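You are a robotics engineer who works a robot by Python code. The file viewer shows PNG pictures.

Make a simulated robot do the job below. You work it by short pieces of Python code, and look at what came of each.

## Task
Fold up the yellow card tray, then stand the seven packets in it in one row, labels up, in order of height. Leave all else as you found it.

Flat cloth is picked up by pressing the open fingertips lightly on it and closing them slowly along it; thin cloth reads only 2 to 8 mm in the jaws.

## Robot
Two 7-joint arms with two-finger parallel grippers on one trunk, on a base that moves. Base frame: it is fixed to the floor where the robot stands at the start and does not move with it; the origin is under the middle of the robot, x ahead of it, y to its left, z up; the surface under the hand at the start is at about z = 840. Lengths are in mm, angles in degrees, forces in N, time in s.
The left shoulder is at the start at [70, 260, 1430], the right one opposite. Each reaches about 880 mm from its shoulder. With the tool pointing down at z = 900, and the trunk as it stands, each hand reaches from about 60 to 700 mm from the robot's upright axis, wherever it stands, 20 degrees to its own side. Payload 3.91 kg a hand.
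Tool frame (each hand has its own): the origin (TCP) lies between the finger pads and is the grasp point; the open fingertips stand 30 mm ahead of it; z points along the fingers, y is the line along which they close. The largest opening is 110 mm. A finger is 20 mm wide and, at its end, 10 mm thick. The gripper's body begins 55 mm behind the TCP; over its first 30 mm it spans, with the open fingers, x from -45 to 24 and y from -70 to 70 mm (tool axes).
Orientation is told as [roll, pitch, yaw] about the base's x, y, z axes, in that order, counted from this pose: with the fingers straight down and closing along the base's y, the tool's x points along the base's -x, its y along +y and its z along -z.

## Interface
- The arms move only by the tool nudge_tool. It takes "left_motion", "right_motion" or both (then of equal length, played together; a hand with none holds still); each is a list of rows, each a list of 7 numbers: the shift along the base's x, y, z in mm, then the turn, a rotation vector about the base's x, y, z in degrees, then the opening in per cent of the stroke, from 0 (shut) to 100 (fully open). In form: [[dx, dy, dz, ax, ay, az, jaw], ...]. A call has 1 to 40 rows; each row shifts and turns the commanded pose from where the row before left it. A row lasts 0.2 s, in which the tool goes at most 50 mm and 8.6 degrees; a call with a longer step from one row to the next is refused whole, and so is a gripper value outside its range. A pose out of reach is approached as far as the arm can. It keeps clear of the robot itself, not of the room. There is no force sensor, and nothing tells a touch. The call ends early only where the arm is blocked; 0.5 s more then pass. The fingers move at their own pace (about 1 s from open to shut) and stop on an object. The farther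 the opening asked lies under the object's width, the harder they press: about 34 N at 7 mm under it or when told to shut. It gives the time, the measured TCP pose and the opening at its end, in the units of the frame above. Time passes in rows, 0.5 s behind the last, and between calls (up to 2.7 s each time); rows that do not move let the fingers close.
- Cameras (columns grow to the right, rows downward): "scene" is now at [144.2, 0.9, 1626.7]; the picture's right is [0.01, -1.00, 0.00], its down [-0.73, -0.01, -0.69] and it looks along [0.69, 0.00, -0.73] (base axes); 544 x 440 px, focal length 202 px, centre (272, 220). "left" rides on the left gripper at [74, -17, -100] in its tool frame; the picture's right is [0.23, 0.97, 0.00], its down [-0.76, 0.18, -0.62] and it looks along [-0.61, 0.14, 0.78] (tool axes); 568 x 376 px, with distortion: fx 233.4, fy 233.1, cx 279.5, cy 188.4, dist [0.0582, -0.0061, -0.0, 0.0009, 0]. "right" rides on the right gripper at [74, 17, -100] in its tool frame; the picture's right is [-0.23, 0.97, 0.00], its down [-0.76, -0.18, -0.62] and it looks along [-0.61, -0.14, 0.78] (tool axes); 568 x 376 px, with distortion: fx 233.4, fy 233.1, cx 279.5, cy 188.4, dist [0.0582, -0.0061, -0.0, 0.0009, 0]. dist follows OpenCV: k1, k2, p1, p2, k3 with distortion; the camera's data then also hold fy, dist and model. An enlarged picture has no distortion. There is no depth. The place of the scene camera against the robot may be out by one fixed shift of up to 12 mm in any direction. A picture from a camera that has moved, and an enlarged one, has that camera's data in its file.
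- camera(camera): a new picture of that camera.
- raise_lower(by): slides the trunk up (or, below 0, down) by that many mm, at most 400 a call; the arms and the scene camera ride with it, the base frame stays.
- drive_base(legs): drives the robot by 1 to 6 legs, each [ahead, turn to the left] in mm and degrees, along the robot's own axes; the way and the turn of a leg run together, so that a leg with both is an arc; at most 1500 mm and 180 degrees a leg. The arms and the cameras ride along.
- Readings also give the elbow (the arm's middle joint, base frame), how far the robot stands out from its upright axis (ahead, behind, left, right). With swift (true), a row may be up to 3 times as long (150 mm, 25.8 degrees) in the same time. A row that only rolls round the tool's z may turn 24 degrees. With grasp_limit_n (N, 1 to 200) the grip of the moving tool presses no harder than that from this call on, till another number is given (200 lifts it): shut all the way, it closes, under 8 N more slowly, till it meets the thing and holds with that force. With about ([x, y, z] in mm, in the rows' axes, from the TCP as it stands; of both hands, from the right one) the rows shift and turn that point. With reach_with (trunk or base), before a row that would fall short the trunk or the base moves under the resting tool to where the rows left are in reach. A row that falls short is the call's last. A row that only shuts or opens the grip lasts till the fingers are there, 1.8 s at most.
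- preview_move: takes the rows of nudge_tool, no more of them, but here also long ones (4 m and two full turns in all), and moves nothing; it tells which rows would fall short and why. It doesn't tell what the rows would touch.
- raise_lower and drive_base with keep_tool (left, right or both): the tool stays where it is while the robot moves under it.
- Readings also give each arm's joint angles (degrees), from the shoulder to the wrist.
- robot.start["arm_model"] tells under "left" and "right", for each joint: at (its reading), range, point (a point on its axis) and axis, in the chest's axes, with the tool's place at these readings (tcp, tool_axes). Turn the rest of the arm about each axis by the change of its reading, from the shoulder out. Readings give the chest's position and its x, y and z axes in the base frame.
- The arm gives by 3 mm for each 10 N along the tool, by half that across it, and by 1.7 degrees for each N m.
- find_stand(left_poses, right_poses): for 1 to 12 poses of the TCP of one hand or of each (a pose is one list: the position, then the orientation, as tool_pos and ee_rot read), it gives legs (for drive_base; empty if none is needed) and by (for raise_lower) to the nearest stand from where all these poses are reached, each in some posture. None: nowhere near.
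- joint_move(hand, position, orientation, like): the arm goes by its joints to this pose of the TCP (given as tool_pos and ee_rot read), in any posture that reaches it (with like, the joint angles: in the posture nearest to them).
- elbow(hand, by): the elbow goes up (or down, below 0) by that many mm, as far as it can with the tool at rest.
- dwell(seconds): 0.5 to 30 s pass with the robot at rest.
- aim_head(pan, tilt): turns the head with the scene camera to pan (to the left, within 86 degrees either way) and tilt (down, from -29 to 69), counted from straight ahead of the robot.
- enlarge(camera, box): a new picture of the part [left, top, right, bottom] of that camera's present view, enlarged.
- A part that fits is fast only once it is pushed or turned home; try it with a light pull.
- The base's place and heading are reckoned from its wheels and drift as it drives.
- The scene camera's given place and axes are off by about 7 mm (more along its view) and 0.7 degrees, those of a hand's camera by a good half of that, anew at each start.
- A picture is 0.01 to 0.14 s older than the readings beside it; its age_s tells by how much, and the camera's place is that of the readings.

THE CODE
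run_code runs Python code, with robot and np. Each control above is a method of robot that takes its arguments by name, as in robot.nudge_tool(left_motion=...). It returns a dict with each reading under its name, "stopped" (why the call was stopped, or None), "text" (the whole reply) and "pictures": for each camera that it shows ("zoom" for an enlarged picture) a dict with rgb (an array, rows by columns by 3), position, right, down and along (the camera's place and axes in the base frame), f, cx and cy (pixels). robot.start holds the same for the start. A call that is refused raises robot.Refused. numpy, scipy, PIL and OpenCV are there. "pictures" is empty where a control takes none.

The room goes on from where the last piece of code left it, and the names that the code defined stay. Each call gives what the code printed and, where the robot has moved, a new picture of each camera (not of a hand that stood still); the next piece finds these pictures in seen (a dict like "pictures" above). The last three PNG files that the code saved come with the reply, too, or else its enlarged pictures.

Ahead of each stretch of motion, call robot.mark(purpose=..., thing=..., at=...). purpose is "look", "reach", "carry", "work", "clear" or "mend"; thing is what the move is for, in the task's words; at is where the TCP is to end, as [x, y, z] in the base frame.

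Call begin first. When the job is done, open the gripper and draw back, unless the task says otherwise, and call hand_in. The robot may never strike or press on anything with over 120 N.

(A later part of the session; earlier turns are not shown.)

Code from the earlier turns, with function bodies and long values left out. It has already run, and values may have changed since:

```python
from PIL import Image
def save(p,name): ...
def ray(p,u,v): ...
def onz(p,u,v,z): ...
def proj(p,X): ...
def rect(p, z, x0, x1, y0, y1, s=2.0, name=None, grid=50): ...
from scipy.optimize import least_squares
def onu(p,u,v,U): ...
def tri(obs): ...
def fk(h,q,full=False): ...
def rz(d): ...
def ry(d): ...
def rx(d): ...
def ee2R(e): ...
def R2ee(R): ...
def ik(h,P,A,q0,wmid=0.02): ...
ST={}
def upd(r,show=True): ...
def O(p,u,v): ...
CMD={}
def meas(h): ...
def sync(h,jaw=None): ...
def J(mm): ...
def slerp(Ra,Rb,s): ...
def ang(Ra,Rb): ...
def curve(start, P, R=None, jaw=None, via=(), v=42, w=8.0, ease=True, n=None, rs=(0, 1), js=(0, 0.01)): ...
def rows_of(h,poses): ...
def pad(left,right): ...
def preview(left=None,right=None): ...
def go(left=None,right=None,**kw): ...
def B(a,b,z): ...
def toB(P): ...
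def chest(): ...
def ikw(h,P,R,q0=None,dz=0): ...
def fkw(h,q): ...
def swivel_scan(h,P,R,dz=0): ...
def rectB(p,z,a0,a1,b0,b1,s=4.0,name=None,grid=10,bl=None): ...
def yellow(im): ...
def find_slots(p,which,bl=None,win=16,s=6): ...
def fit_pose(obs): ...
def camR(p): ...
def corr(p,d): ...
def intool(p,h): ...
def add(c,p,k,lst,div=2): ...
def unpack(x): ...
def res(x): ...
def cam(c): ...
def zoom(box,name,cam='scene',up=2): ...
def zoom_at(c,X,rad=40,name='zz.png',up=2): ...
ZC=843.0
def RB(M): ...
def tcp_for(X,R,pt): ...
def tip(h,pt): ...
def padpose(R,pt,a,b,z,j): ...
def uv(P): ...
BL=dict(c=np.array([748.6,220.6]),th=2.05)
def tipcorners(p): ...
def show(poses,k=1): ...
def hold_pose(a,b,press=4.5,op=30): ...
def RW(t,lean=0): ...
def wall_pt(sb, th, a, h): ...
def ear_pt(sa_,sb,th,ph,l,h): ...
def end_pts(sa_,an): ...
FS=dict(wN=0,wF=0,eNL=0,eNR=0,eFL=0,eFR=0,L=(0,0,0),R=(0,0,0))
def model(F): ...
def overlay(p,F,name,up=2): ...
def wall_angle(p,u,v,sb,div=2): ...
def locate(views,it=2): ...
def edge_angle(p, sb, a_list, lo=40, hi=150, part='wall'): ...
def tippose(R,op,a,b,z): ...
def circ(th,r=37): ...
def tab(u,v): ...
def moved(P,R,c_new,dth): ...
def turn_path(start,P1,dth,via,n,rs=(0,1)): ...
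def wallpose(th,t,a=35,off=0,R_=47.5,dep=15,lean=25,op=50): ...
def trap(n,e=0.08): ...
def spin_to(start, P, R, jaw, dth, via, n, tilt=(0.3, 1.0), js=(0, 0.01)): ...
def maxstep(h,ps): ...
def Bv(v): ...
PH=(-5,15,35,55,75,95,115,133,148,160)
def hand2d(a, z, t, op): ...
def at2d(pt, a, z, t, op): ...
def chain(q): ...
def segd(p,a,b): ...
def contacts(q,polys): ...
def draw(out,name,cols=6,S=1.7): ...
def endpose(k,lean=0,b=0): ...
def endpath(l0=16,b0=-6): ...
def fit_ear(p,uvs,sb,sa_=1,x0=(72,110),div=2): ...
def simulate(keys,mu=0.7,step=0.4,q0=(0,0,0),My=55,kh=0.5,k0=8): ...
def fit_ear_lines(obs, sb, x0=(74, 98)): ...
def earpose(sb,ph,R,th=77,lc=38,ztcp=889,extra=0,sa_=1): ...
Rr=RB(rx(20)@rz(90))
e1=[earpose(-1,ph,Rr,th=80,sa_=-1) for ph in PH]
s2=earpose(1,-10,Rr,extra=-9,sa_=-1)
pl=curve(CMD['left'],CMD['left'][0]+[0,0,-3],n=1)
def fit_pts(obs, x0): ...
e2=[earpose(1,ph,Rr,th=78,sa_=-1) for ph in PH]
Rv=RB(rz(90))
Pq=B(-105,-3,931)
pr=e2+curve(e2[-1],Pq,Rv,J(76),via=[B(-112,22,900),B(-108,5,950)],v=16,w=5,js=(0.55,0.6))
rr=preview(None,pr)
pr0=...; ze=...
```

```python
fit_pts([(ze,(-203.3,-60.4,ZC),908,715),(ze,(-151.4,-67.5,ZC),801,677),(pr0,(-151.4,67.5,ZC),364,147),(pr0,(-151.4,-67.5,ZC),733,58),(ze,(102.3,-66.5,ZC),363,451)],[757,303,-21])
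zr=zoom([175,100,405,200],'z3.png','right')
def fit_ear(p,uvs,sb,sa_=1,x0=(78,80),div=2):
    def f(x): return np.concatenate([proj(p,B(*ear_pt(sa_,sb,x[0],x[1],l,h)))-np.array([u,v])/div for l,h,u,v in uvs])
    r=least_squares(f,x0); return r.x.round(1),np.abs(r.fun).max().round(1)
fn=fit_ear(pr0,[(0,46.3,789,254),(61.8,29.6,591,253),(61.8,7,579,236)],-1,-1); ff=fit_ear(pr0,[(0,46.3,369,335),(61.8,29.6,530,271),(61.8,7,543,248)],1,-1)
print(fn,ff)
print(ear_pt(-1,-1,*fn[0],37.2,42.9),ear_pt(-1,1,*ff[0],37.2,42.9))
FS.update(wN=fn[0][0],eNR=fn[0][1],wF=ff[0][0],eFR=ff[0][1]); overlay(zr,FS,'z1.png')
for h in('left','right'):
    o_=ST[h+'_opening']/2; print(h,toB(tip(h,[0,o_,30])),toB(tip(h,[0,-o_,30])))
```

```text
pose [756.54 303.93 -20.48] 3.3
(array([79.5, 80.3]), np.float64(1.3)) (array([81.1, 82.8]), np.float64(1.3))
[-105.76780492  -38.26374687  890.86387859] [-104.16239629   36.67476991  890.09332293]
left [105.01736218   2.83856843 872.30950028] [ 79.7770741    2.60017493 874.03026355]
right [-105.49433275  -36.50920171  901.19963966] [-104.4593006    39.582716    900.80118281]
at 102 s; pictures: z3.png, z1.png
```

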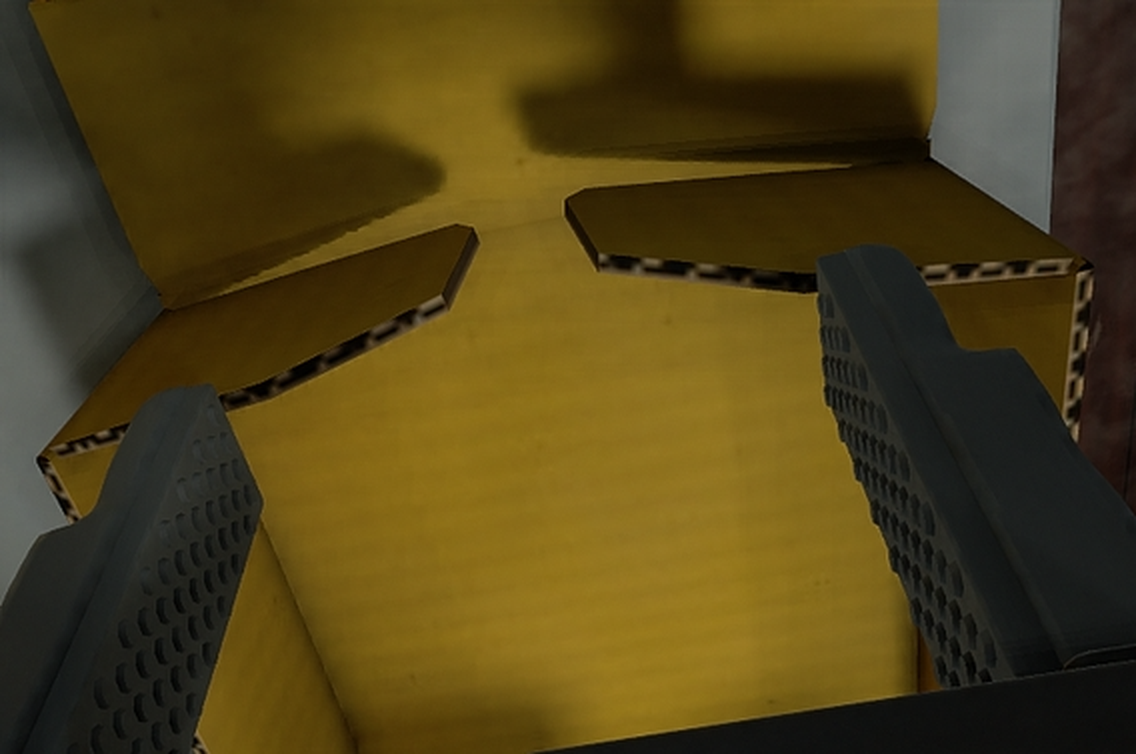

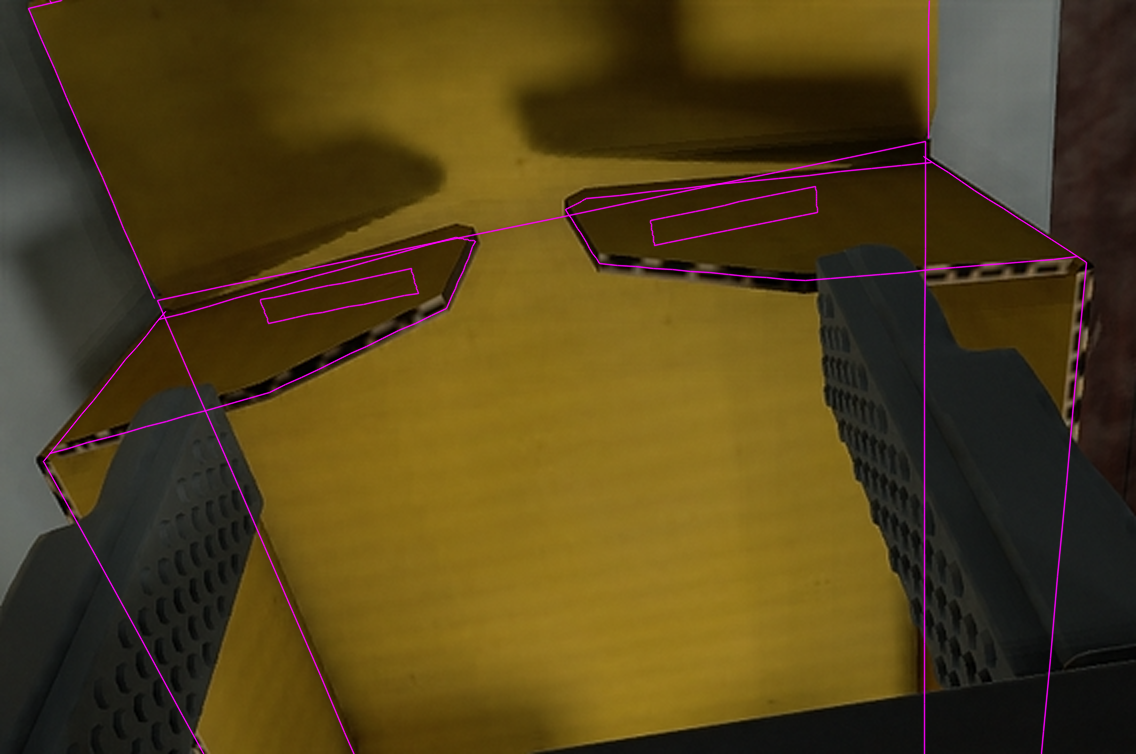

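```python
sync('right',J(76))
Rv=RB(rz(90))
pr=[[B(-104,0,z+30),Rv,J(o)] for o,z in((76,896),(76,892.5),(72.5,890.2),(69,888.5),(65.5,887),(62,885.8))]
robot.mark(purpose='work',thing='yellow card tray, long walls',at=pr[-1][0].tolist())
r=go(None,pr)
pr0=cam('right'); zr=zoom([175,100,405,200],'z3.png','right')
FS.update(wN=88,wF=88); overlay(zr,FS,'z3.png')
ze=zoom([175,225,335,355],'z2.png'); overlay(ze,FS,'z2.png')
zl_=zoom([190,0,400,139],'z1.png','left')
for h in('left','right'):
    o_=ST[h+'_opening']/2; print(h,toB(tip(h,[0,o_,30])),toB(tip(h,[0,-o_,30])))
```

```text
t 103.0 stopped None
  left [792.  391.6 903. ] [ -3.7  -0.2 -20.9] 25.1 [72, 16, -98, 77, -71, -11, 123]
  right [720.  205.5 919.9] [-0.3 -0.1 69.9] 61.5 [78, 5, -110, 94, -70, -14, 114]
  chest [279.6, 214.2, 1361.8] [280.1, 213.4, 5.3]
  err left [ 0.8 -0.9 -0.3] [ 0.2 -0.3  0.1]
  err right [-0.2 -1.   4.1] [-0.  -0.3  0.4]
left [105.11949495   2.73128399 872.25283831] [ 80.07252961   2.54172175 873.87258938]
right [-105.14598686  -30.38480872  889.73945128] [-104.73941286   31.1130043   890.06146257]
at 103 s; pictures: scene, right, z3.png, z2.png, z1.png
```

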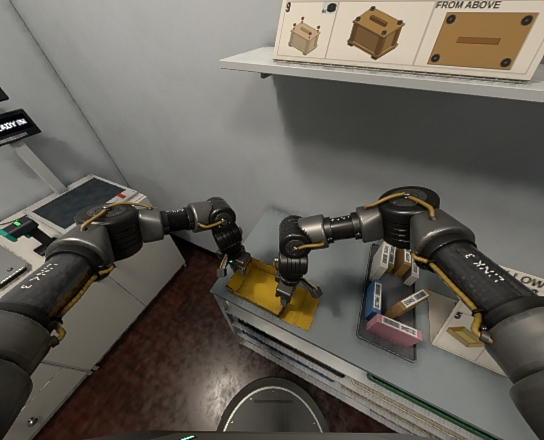

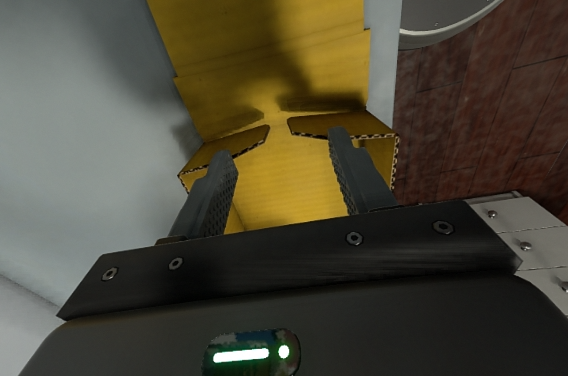

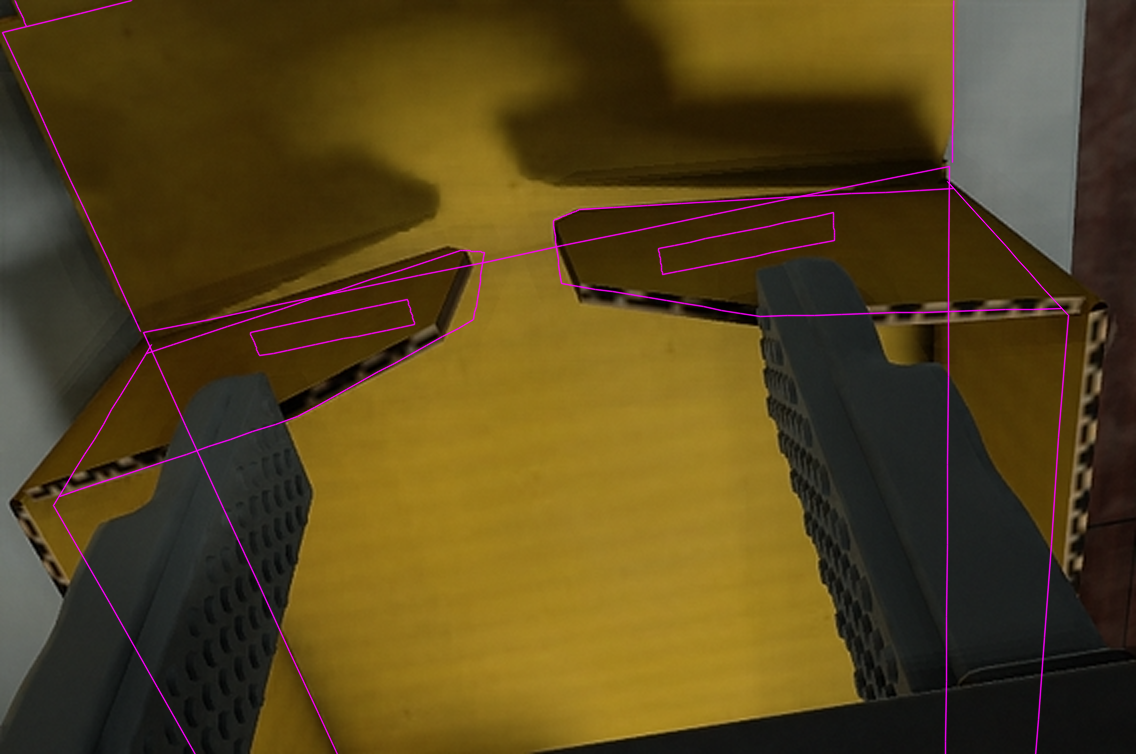

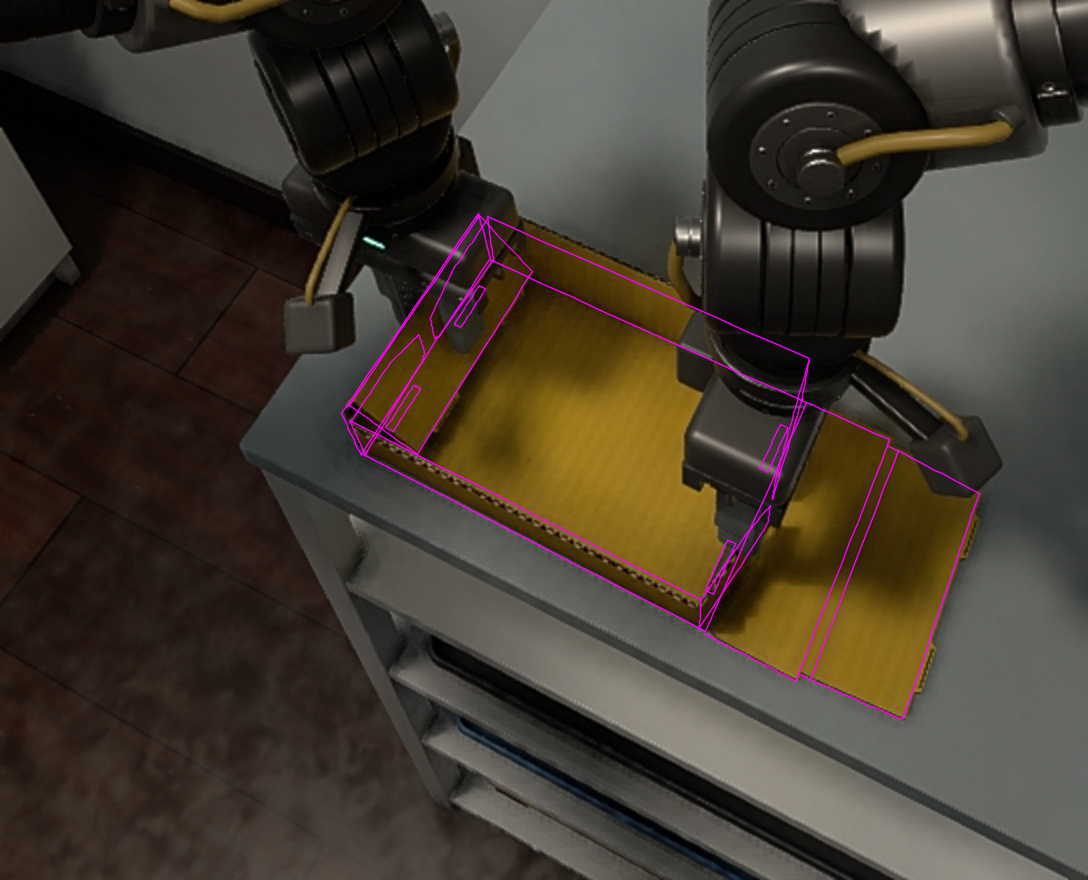

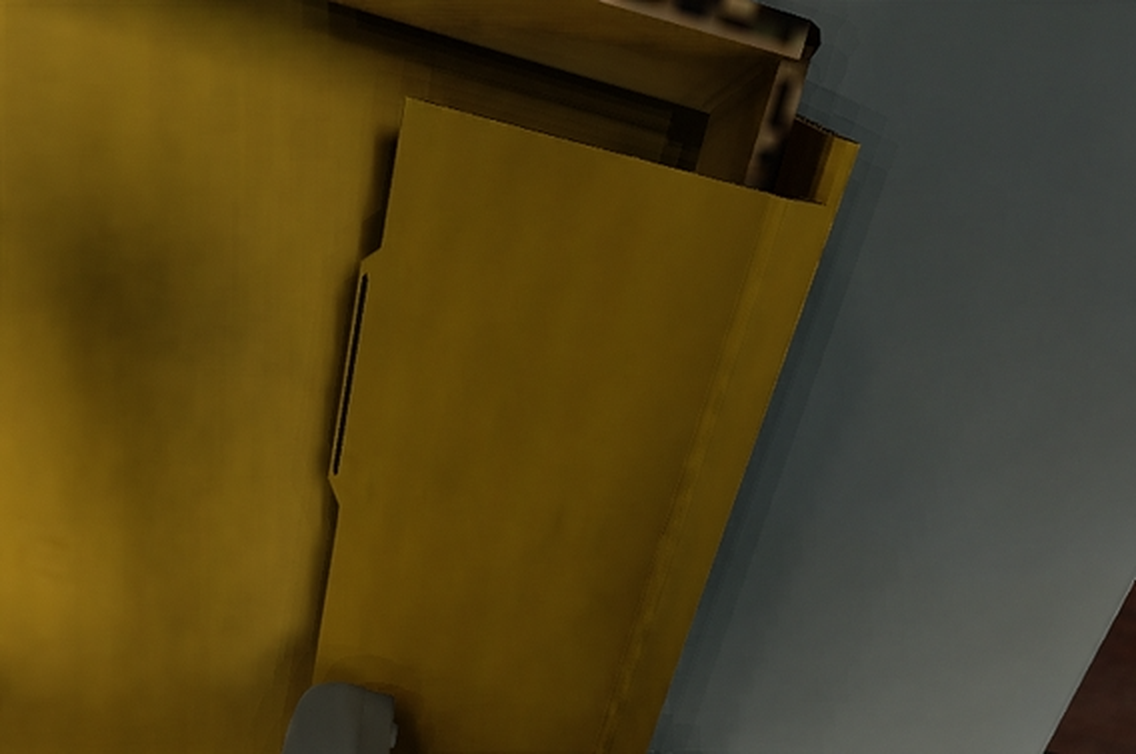

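```python
pr=[[CMD['right'][0],Rv,J(o)] for o in(58,54,50)]
r=go(None,pr)
zr=zoom([175,100,405,200],'z3.png','right'); overlay(zr,FS,'z3.png')
ze=zoom([175,225,335,355],'z2.png'); overlay(ze,FS,'z2.png')
zl_=zoom([190,0,400,139],'z1.png','left')
for h in('left','right'):
    o_=ST[h+'_opening']/2; print(h,toB(tip(h,[0,o_,30])),toB(tip(h,[0,-o_,30])))
```

```text
t 103.8 stopped None
  left [792.  391.5 903. ] [ -3.8  -0.3 -21. ] 25.3 [72, 16, -98, 77, -71, -11, 123]
  right [720.2 205.5 917.3] [-0.3  0.  69.9] 49.5 [77, 5, -110, 94, -70, -14, 114]
  chest [280.0, 214.2, 1361.7] [280.1, 213.4, 5.3]
  err left [ 0.8 -1.  -0.3] [ 0.1 -0.4  0. ]
  err right [ 0.  -1.   1.5] [-0.1 -0.3  0.4]
left [105.071085     2.83895972 872.22801293] [ 79.82783005   2.60076996 873.90471963]
right [-105.08893144  -24.19731425  887.17082113] [-104.7612366    25.30092251  887.43000134]
at 104 s; pictures: scene, right, z3.png, z2.png, z1.png
```

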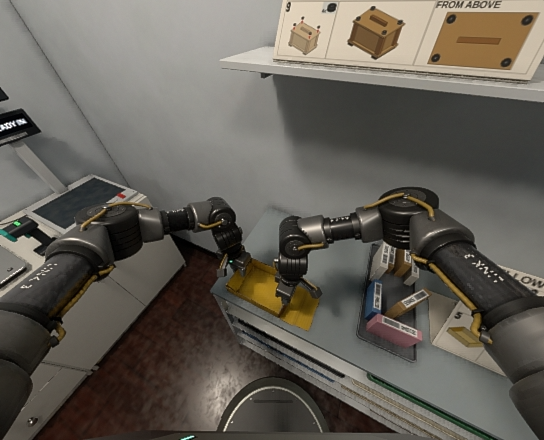

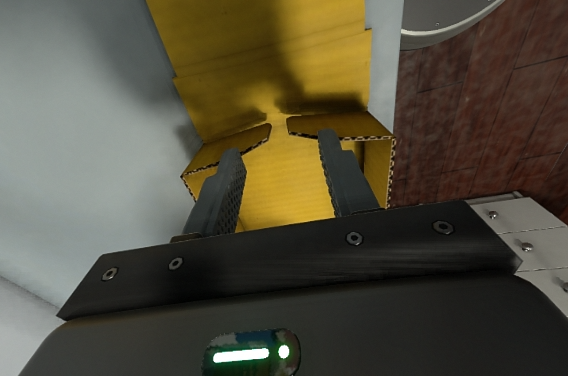

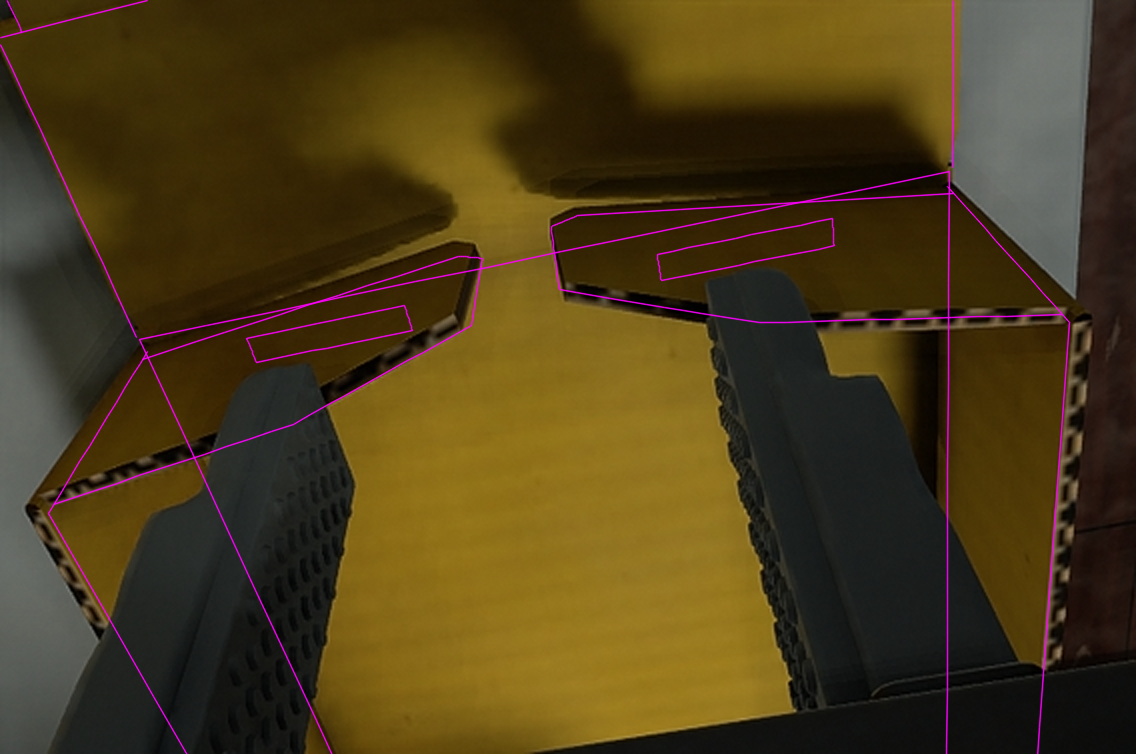

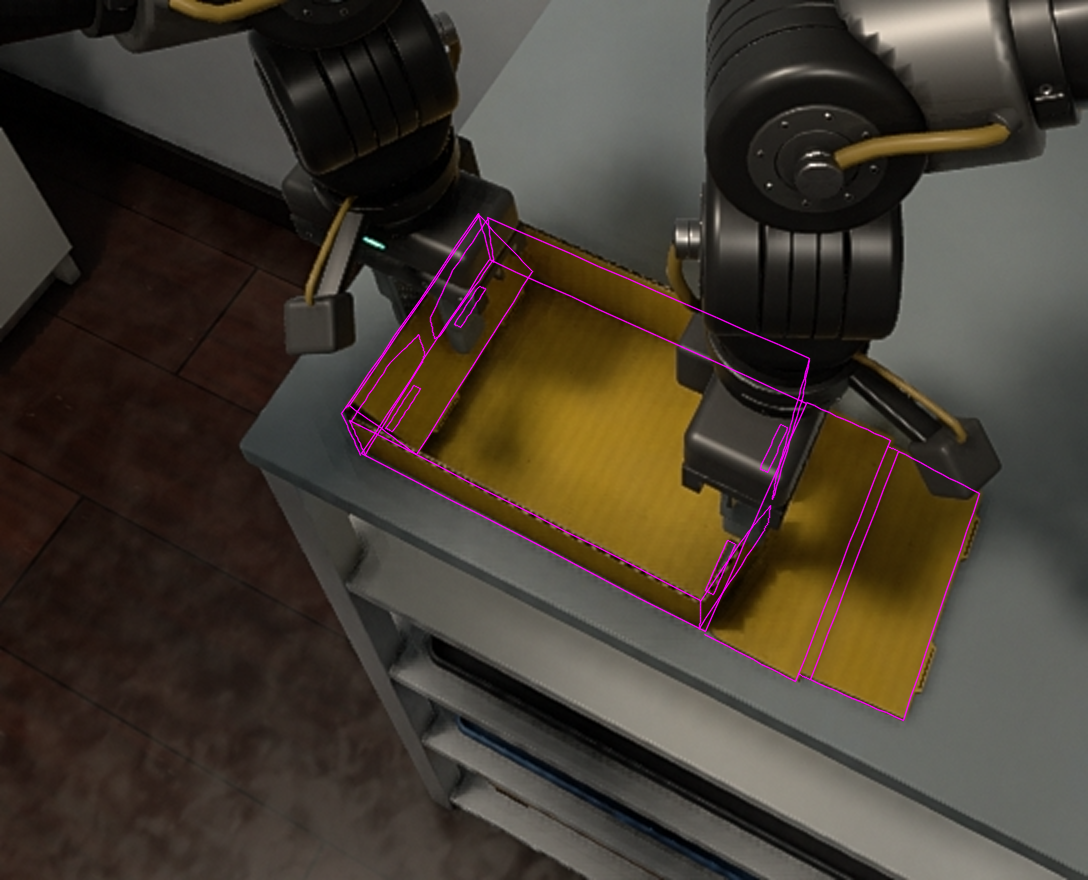

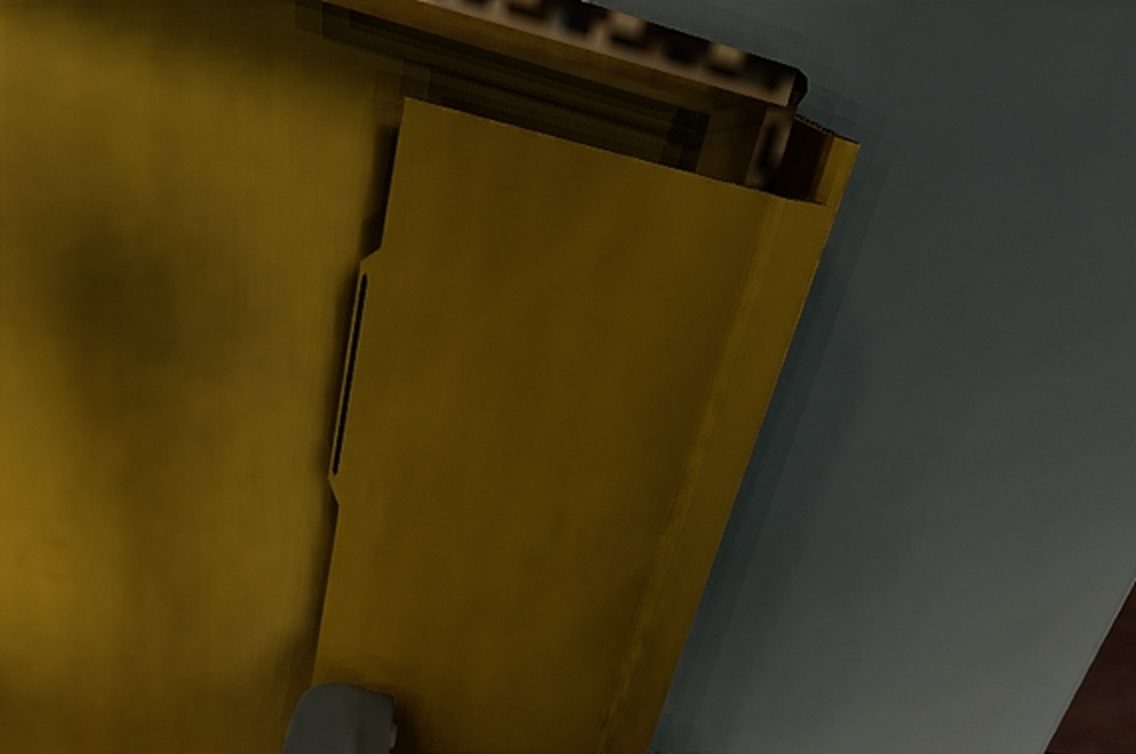

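```python
EP7=[endpose(at2d('Ap',105,z,t,o),b=1) for t,o,z in[(2,21.8,869),(0,18.4,866),(0,15,863),(0,11.6,861)]]
robot.mark(purpose='work',thing='yellow card tray, first inner wall',at=EP7[-1][0].tolist())
r=go(EP7)
ze=zoom_at('scene',[B(95,-70,860),B(95,70,860)],45,'z2.png')
zl_=zoom([200,0,380,160],'z1.png','left')
zr=zoom_at('right',[B(95,-50,845),B(95,50,845)],15,'z3.png')
for h in('left','right'):
    o_=ST[h+'_opening']/2; print(h,toB(tip(h,[0,o_,30])),toB(tip(h,[0,-o_,30])))
```

```text
t 105.3 stopped None
  left [791.9 394.3 892.3] [  0.   -0.4 -20.3] 15.5 [71, 15, -100, 76, -71, -14, 124]
  right [720.  205.5 917.3] [-0.2 -0.1 69.9] 49.6 [77, 5, -110, 94, -70, -14, 114]
  chest [279.5, 213.9, 1361.7] [280.1, 213.4, 5.3]
  err left [-0.3 -2.2  1.3] [-0.1 -0.4  0.2]
  err right [-0.2 -1.   1.5] [ 0.  -0.2  0.4]
left [104.77768338   1.69307499 862.30073108] [ 89.27775929   1.74158338 862.30073108]
right [-105.10707468  -24.4875669   887.21366044] [-104.7790175    25.11104601  887.38679649]
at 105 s; pictures: scene, left, z2.png, z1.png, z3.png
```

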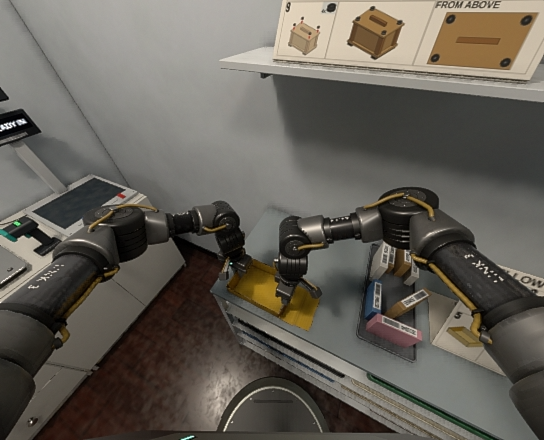

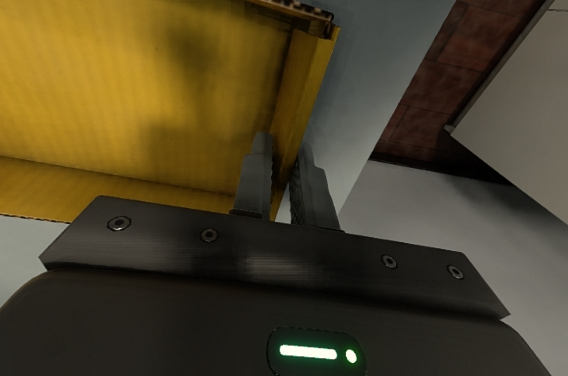

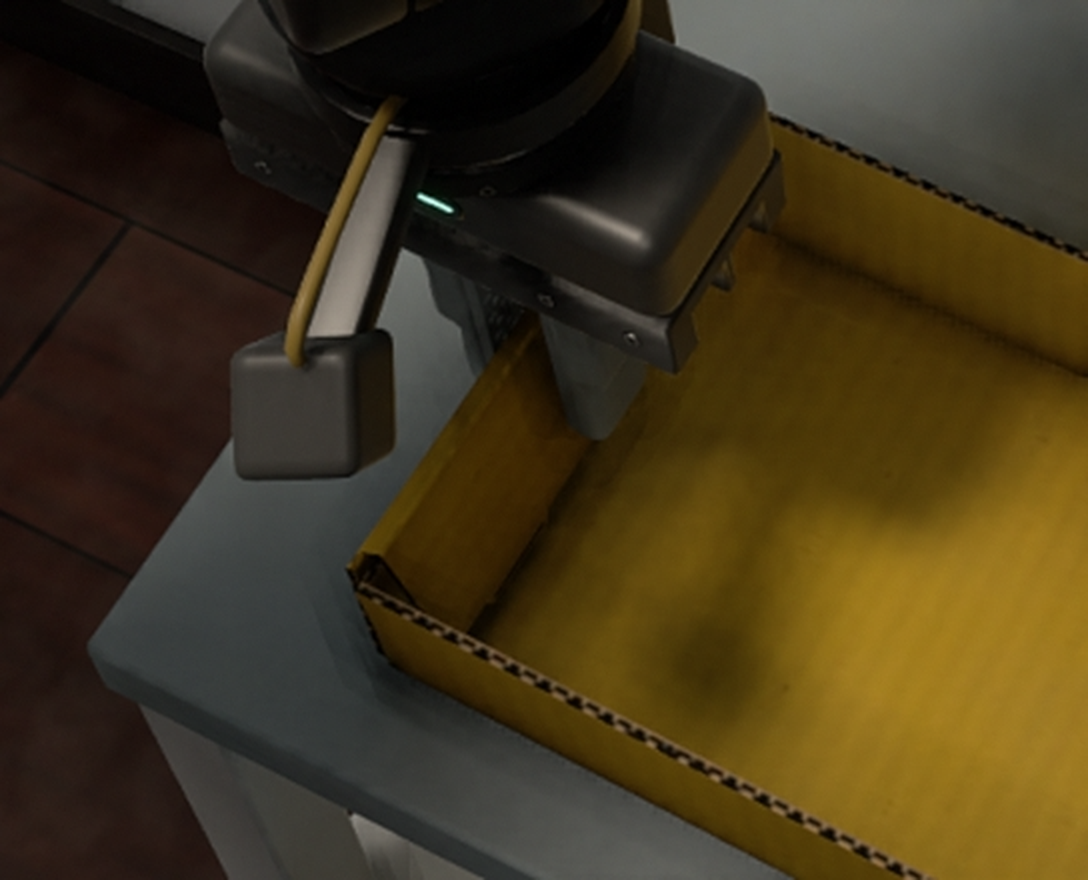

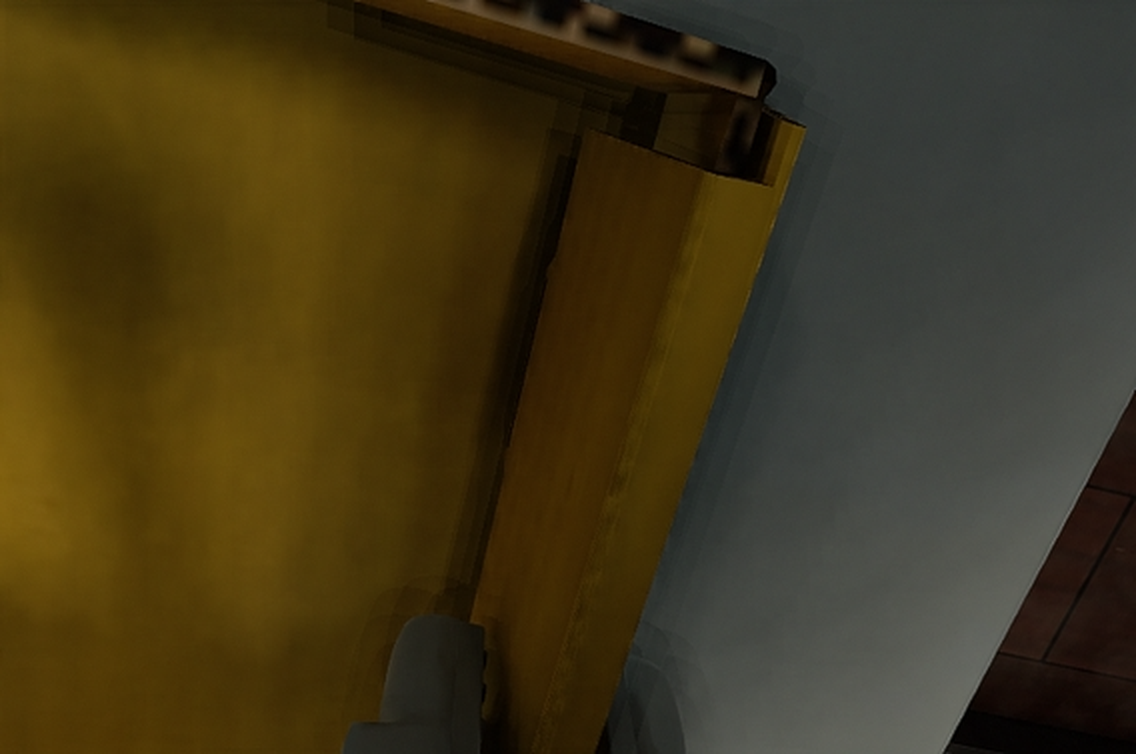

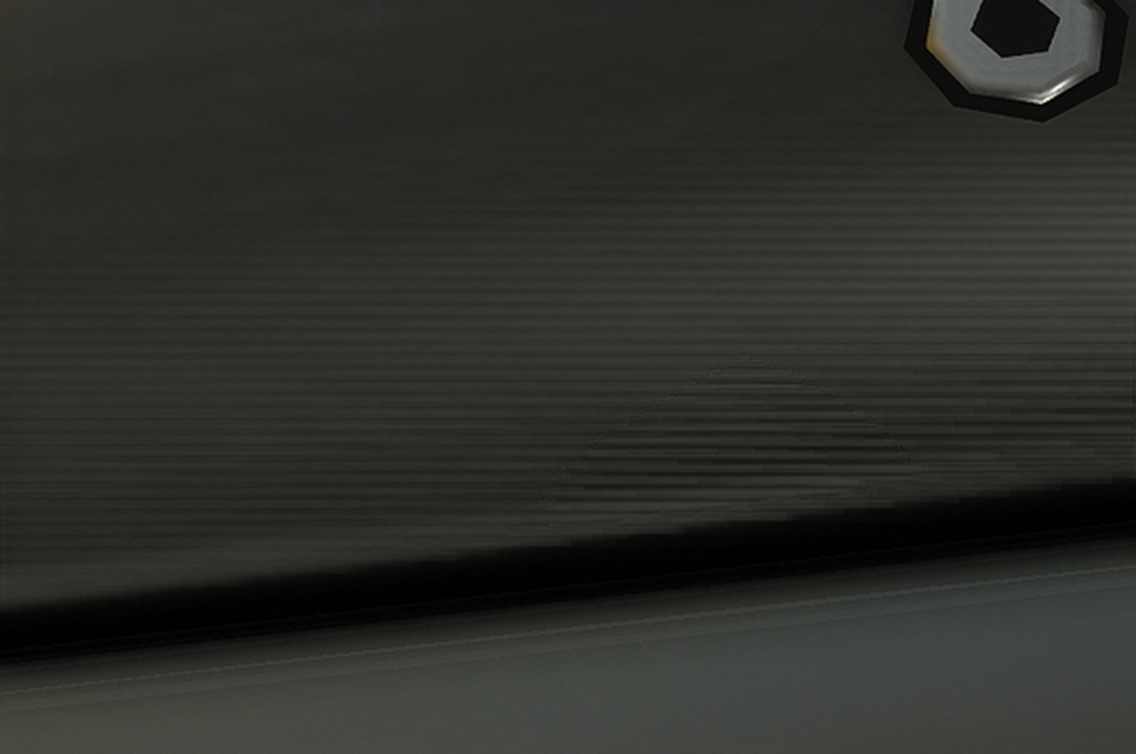

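```python
R_e=RB(np.eye(3))
pl=[[B(100,1,891.5),R_e,J(6)],[B(100.3,1,891),R_e,0],[B(100.3,1,891),R_e,0]]
r=go(pl); print(r['text'][:200])
ze=zoom_at('scene',[B(95,-70,860),B(95,70,860)],45,'z2.png')
zl_=zoom([240,0,380,140],'z1.png','left')
for h in('left','right'):
    o_=ST[h+'_opening']/2; print(h,toB(tip(h,[0,o_,30])),toB(tip(h,[0,-o_,30])))
```

```text
t 106.9 stopped None
  left [793.4 396.2 891.8] [  0.4  -0.1 -20.6] 8.3 [71, 15, -100, 75, -71, -14, 124]
  right [720.1 205.5 917.1] [-0.2  0.  69.9] 49.4 [77, 5, -110, 94, -70, -14, 114]
  chest [280.0, 214.4, 1361.7] [280.1, 213.4, 5.3]
  err left [ 0.8 -1.3  0.8] [ 0.3 -0.2 -0.1]
  err right [-0.1 -1.   1.3] [-0.1 -0.2  0.4]
time_s: 106.9
left_tool_pos: [793.4, 396.2, 891.8]
left_ee_rot: [0.4, -0.1, -20.6]
left_opening: 8.3
left_joint angles: [71.1, 14.6, -99.7, 75.2, -71.4, -14.4, 124.1]
left_elbow: [670.8, 578.4, 1234.9
left [103.69100373   2.30982933 861.82974896] [ 95.39122419   2.2924477  861.77180458]
right [-105.12393522  -24.29354221  887.01396368] [-104.7968999    25.1050743   887.18640186]
at 107 s; pictures: scene, left, z2.png, z1.png
```

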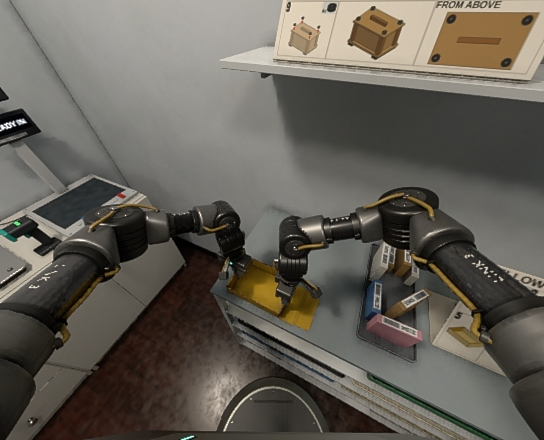

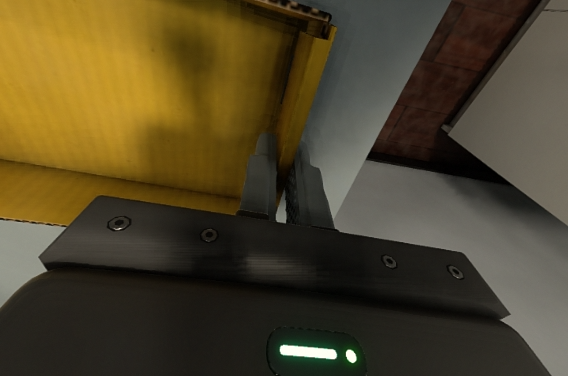

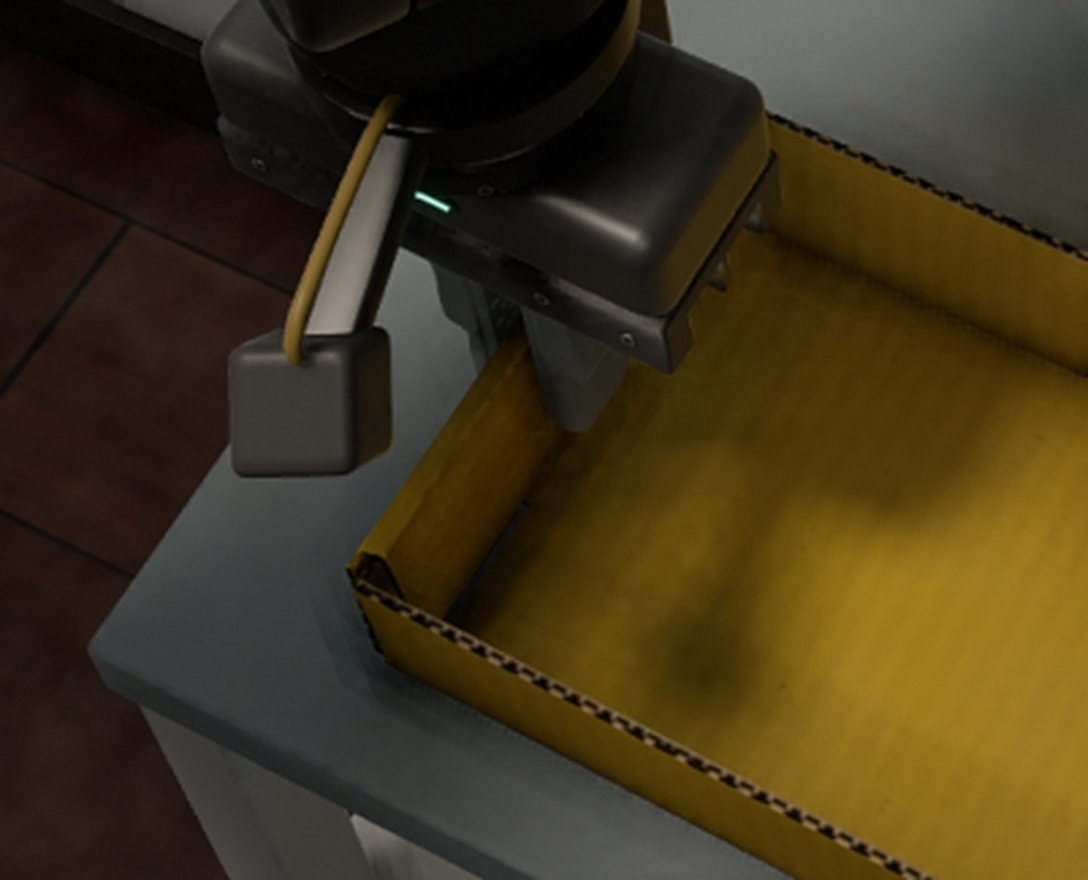

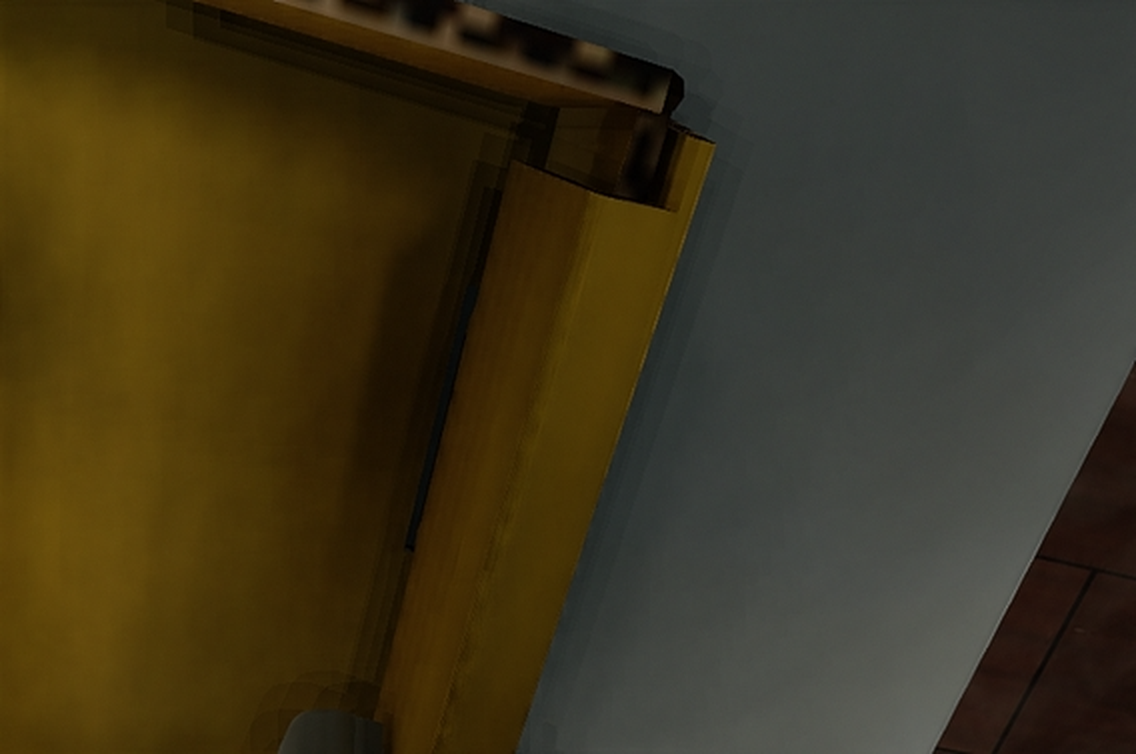

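```python
def onb(p,u,v,b,div=2):
    o,d=ray(p,u/div,v/div); o=toB(o); dd=rz(-BL['th'])@d; d=np.array([dd[1],dd[0],dd[2]]); return (o+d*(b-o[1])/d[1]).round(1)
print('H2',onb(zl_,597,194,-62.7),'H1',onb(zl_,677,211,-62.7),'bottom',onb(zl_,515,160,-60),'outer top',onb(zl_,714,143,-67),'wall top',onb(zl_,662,112,-68.3))
print(toB(tri([O(zl_,597,194),O(ze,379,557)])[0]),toB(tri([O(zl_,677,211),O(ze,361,556)])[0]))
def bright(p,name,g=0.5,up=2):
    im=(np.clip(np.asarray(p['rgb']).astype(float)/255,0,1)**g*255).astype(np.uint8)
    Image.fromarray(im).resize((im.shape[1]*up,im.shape[0]*up),Image.LANCZOS).save(name)
zz=zoom([275,15,345,100],'z1.png','left'); bright(zz,'z1.png')
zz2=zoom_at('scene',[B(98,-45,865)],24,'z2.png'); bright(zz2,'z2.png')
```

```text
H2 [ 95.1 -62.7 909.8] H1 [100.3 -62.7 906.5] bottom [ 94.5 -60.  867.4] outer top [ 96.6 -67.  927.2] wall top [ 89.1 -68.3 954.1]
[ 97.7189826  -60.96653635 891.56548203] [104.3696145  -60.58343998 885.01980811]
at 107 s; pictures: z1.png, z2.png
```

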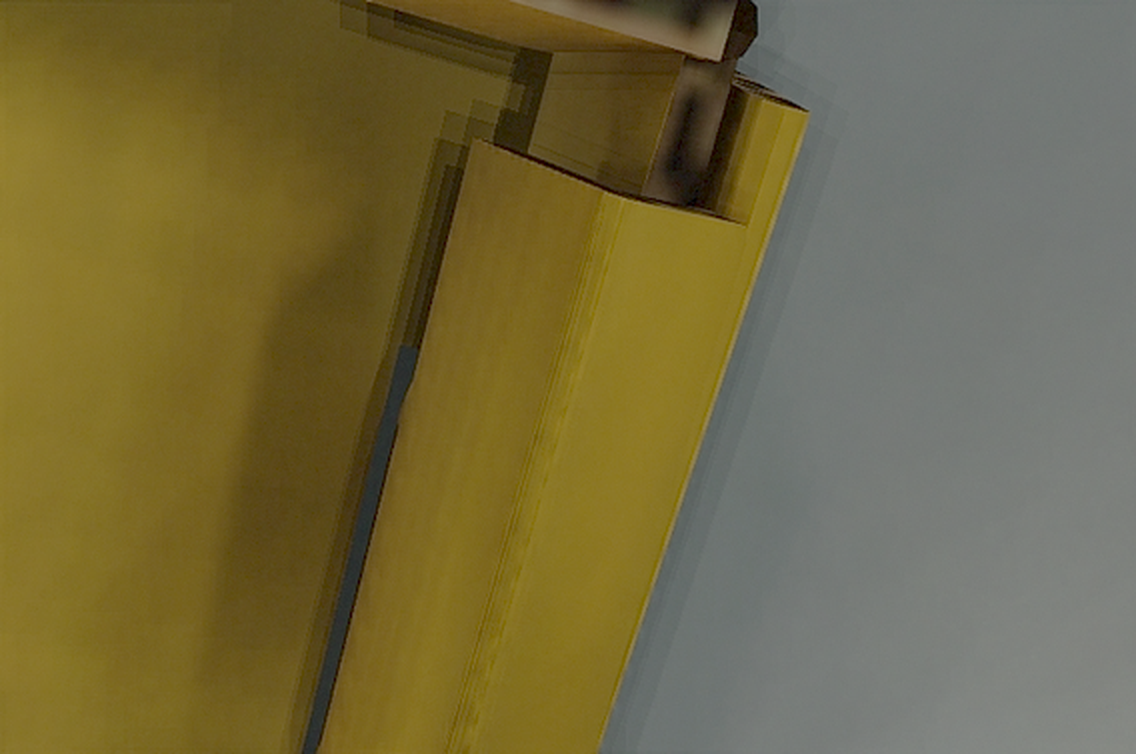

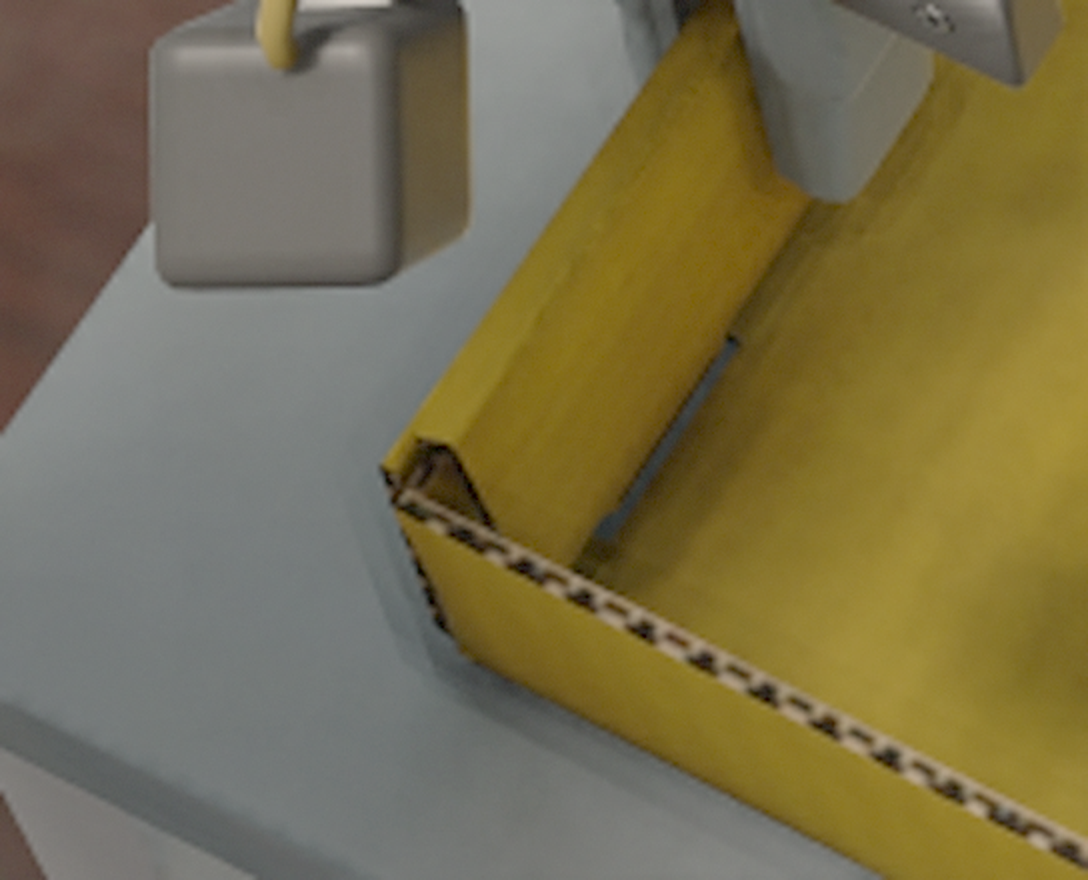

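```python
pl=[[B(100.3,1,z),R_e,0] for z in(890,887,884,882)]
r=go(pl,grasp_limit_n=14); print([l for l in r['text'].split('\n') if ':' not in l or 'click' in l.lower() or 'sound' in l.lower()])
zz=zoom([275,15,345,100],'z1.png','left'); bright(zz,'z1.png')
zz2=zoom_at('scene',[B(98,-45,865)],24,'z2.png'); bright(zz2,'z2.png')
for h in('left','right'):
    o_=ST[h+'_opening']/2; print(h,toB(tip(h,[0,o_,30])),toB(tip(h,[0,-o_,30])))
print(r['text'])
```

```text
t 108.0 stopped None
  left [793.8 396.3 890.3] [  0.3  -0.1 -20.6] 8.7 [71, 14, -100, 74, -71, -14, 123]
  right [719.7 205.6 917.5] [-0.3  0.  69.7] 49.2 [77, 5, -110, 94, -70, -14, 114]
  chest [277.8, 213.3, 1361.8] [280.1, 213.4, 5.3]
  err left [ 1.2 -1.2  8.3] [ 0.2 -0.2 -0.1]
  err right [-0.5 -0.9  1.7] [-0.1 -0.3  0.2]
[]
left [104.0723135    2.6498843  860.32323333] [ 95.37245189   2.63163831 860.27768052]
right [-105.08387348  -24.55112172  887.37160652] [-104.92990059   24.64796292  887.62921594]
time_s: 108.0
left_tool_pos: [793.8, 396.3, 890.3]
left_ee_rot: [0.3, -0.1, -20.6]
left_opening: 8.7
left_joint angles: [71.0, 14.3, -99.7, 74.3, -71.1, -14.2, 123.3]
left_elbow: [671.2, 575.6, 1236.2]
right_tool_pos: [719.7, 205.6, 917.5]
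right_ee_rot: [-0.3, 0.0, 69.7]
right_opening: 49.2
right_joint angles: [77.2, 5.2, -110.1, 93.6, -69.8, -14.3, 113.7]
right_elbow: [741.0, -10.1, 1269.7]
left joints allow a turn about the tool's z of: [320.0, -50.0]
trunk travel left (down, up): [-870.0, 70.0]
robot x, y, heading: [280.1, 213.4, 5.3]
stands out: [604.0, 284.0, 399.0, 331.0]
chest position: [277.8, 213.3, 1361.8]
chest axes: [[0.9957, 0.0926, 0.002], [-0.0926, 0.9957, 0.0001], [-0.002, -0.0003, 1.0]]
head pan, tilt: [0.4, 46.5]
at 108 s; pictures: scene, z1.png, z2.png
```

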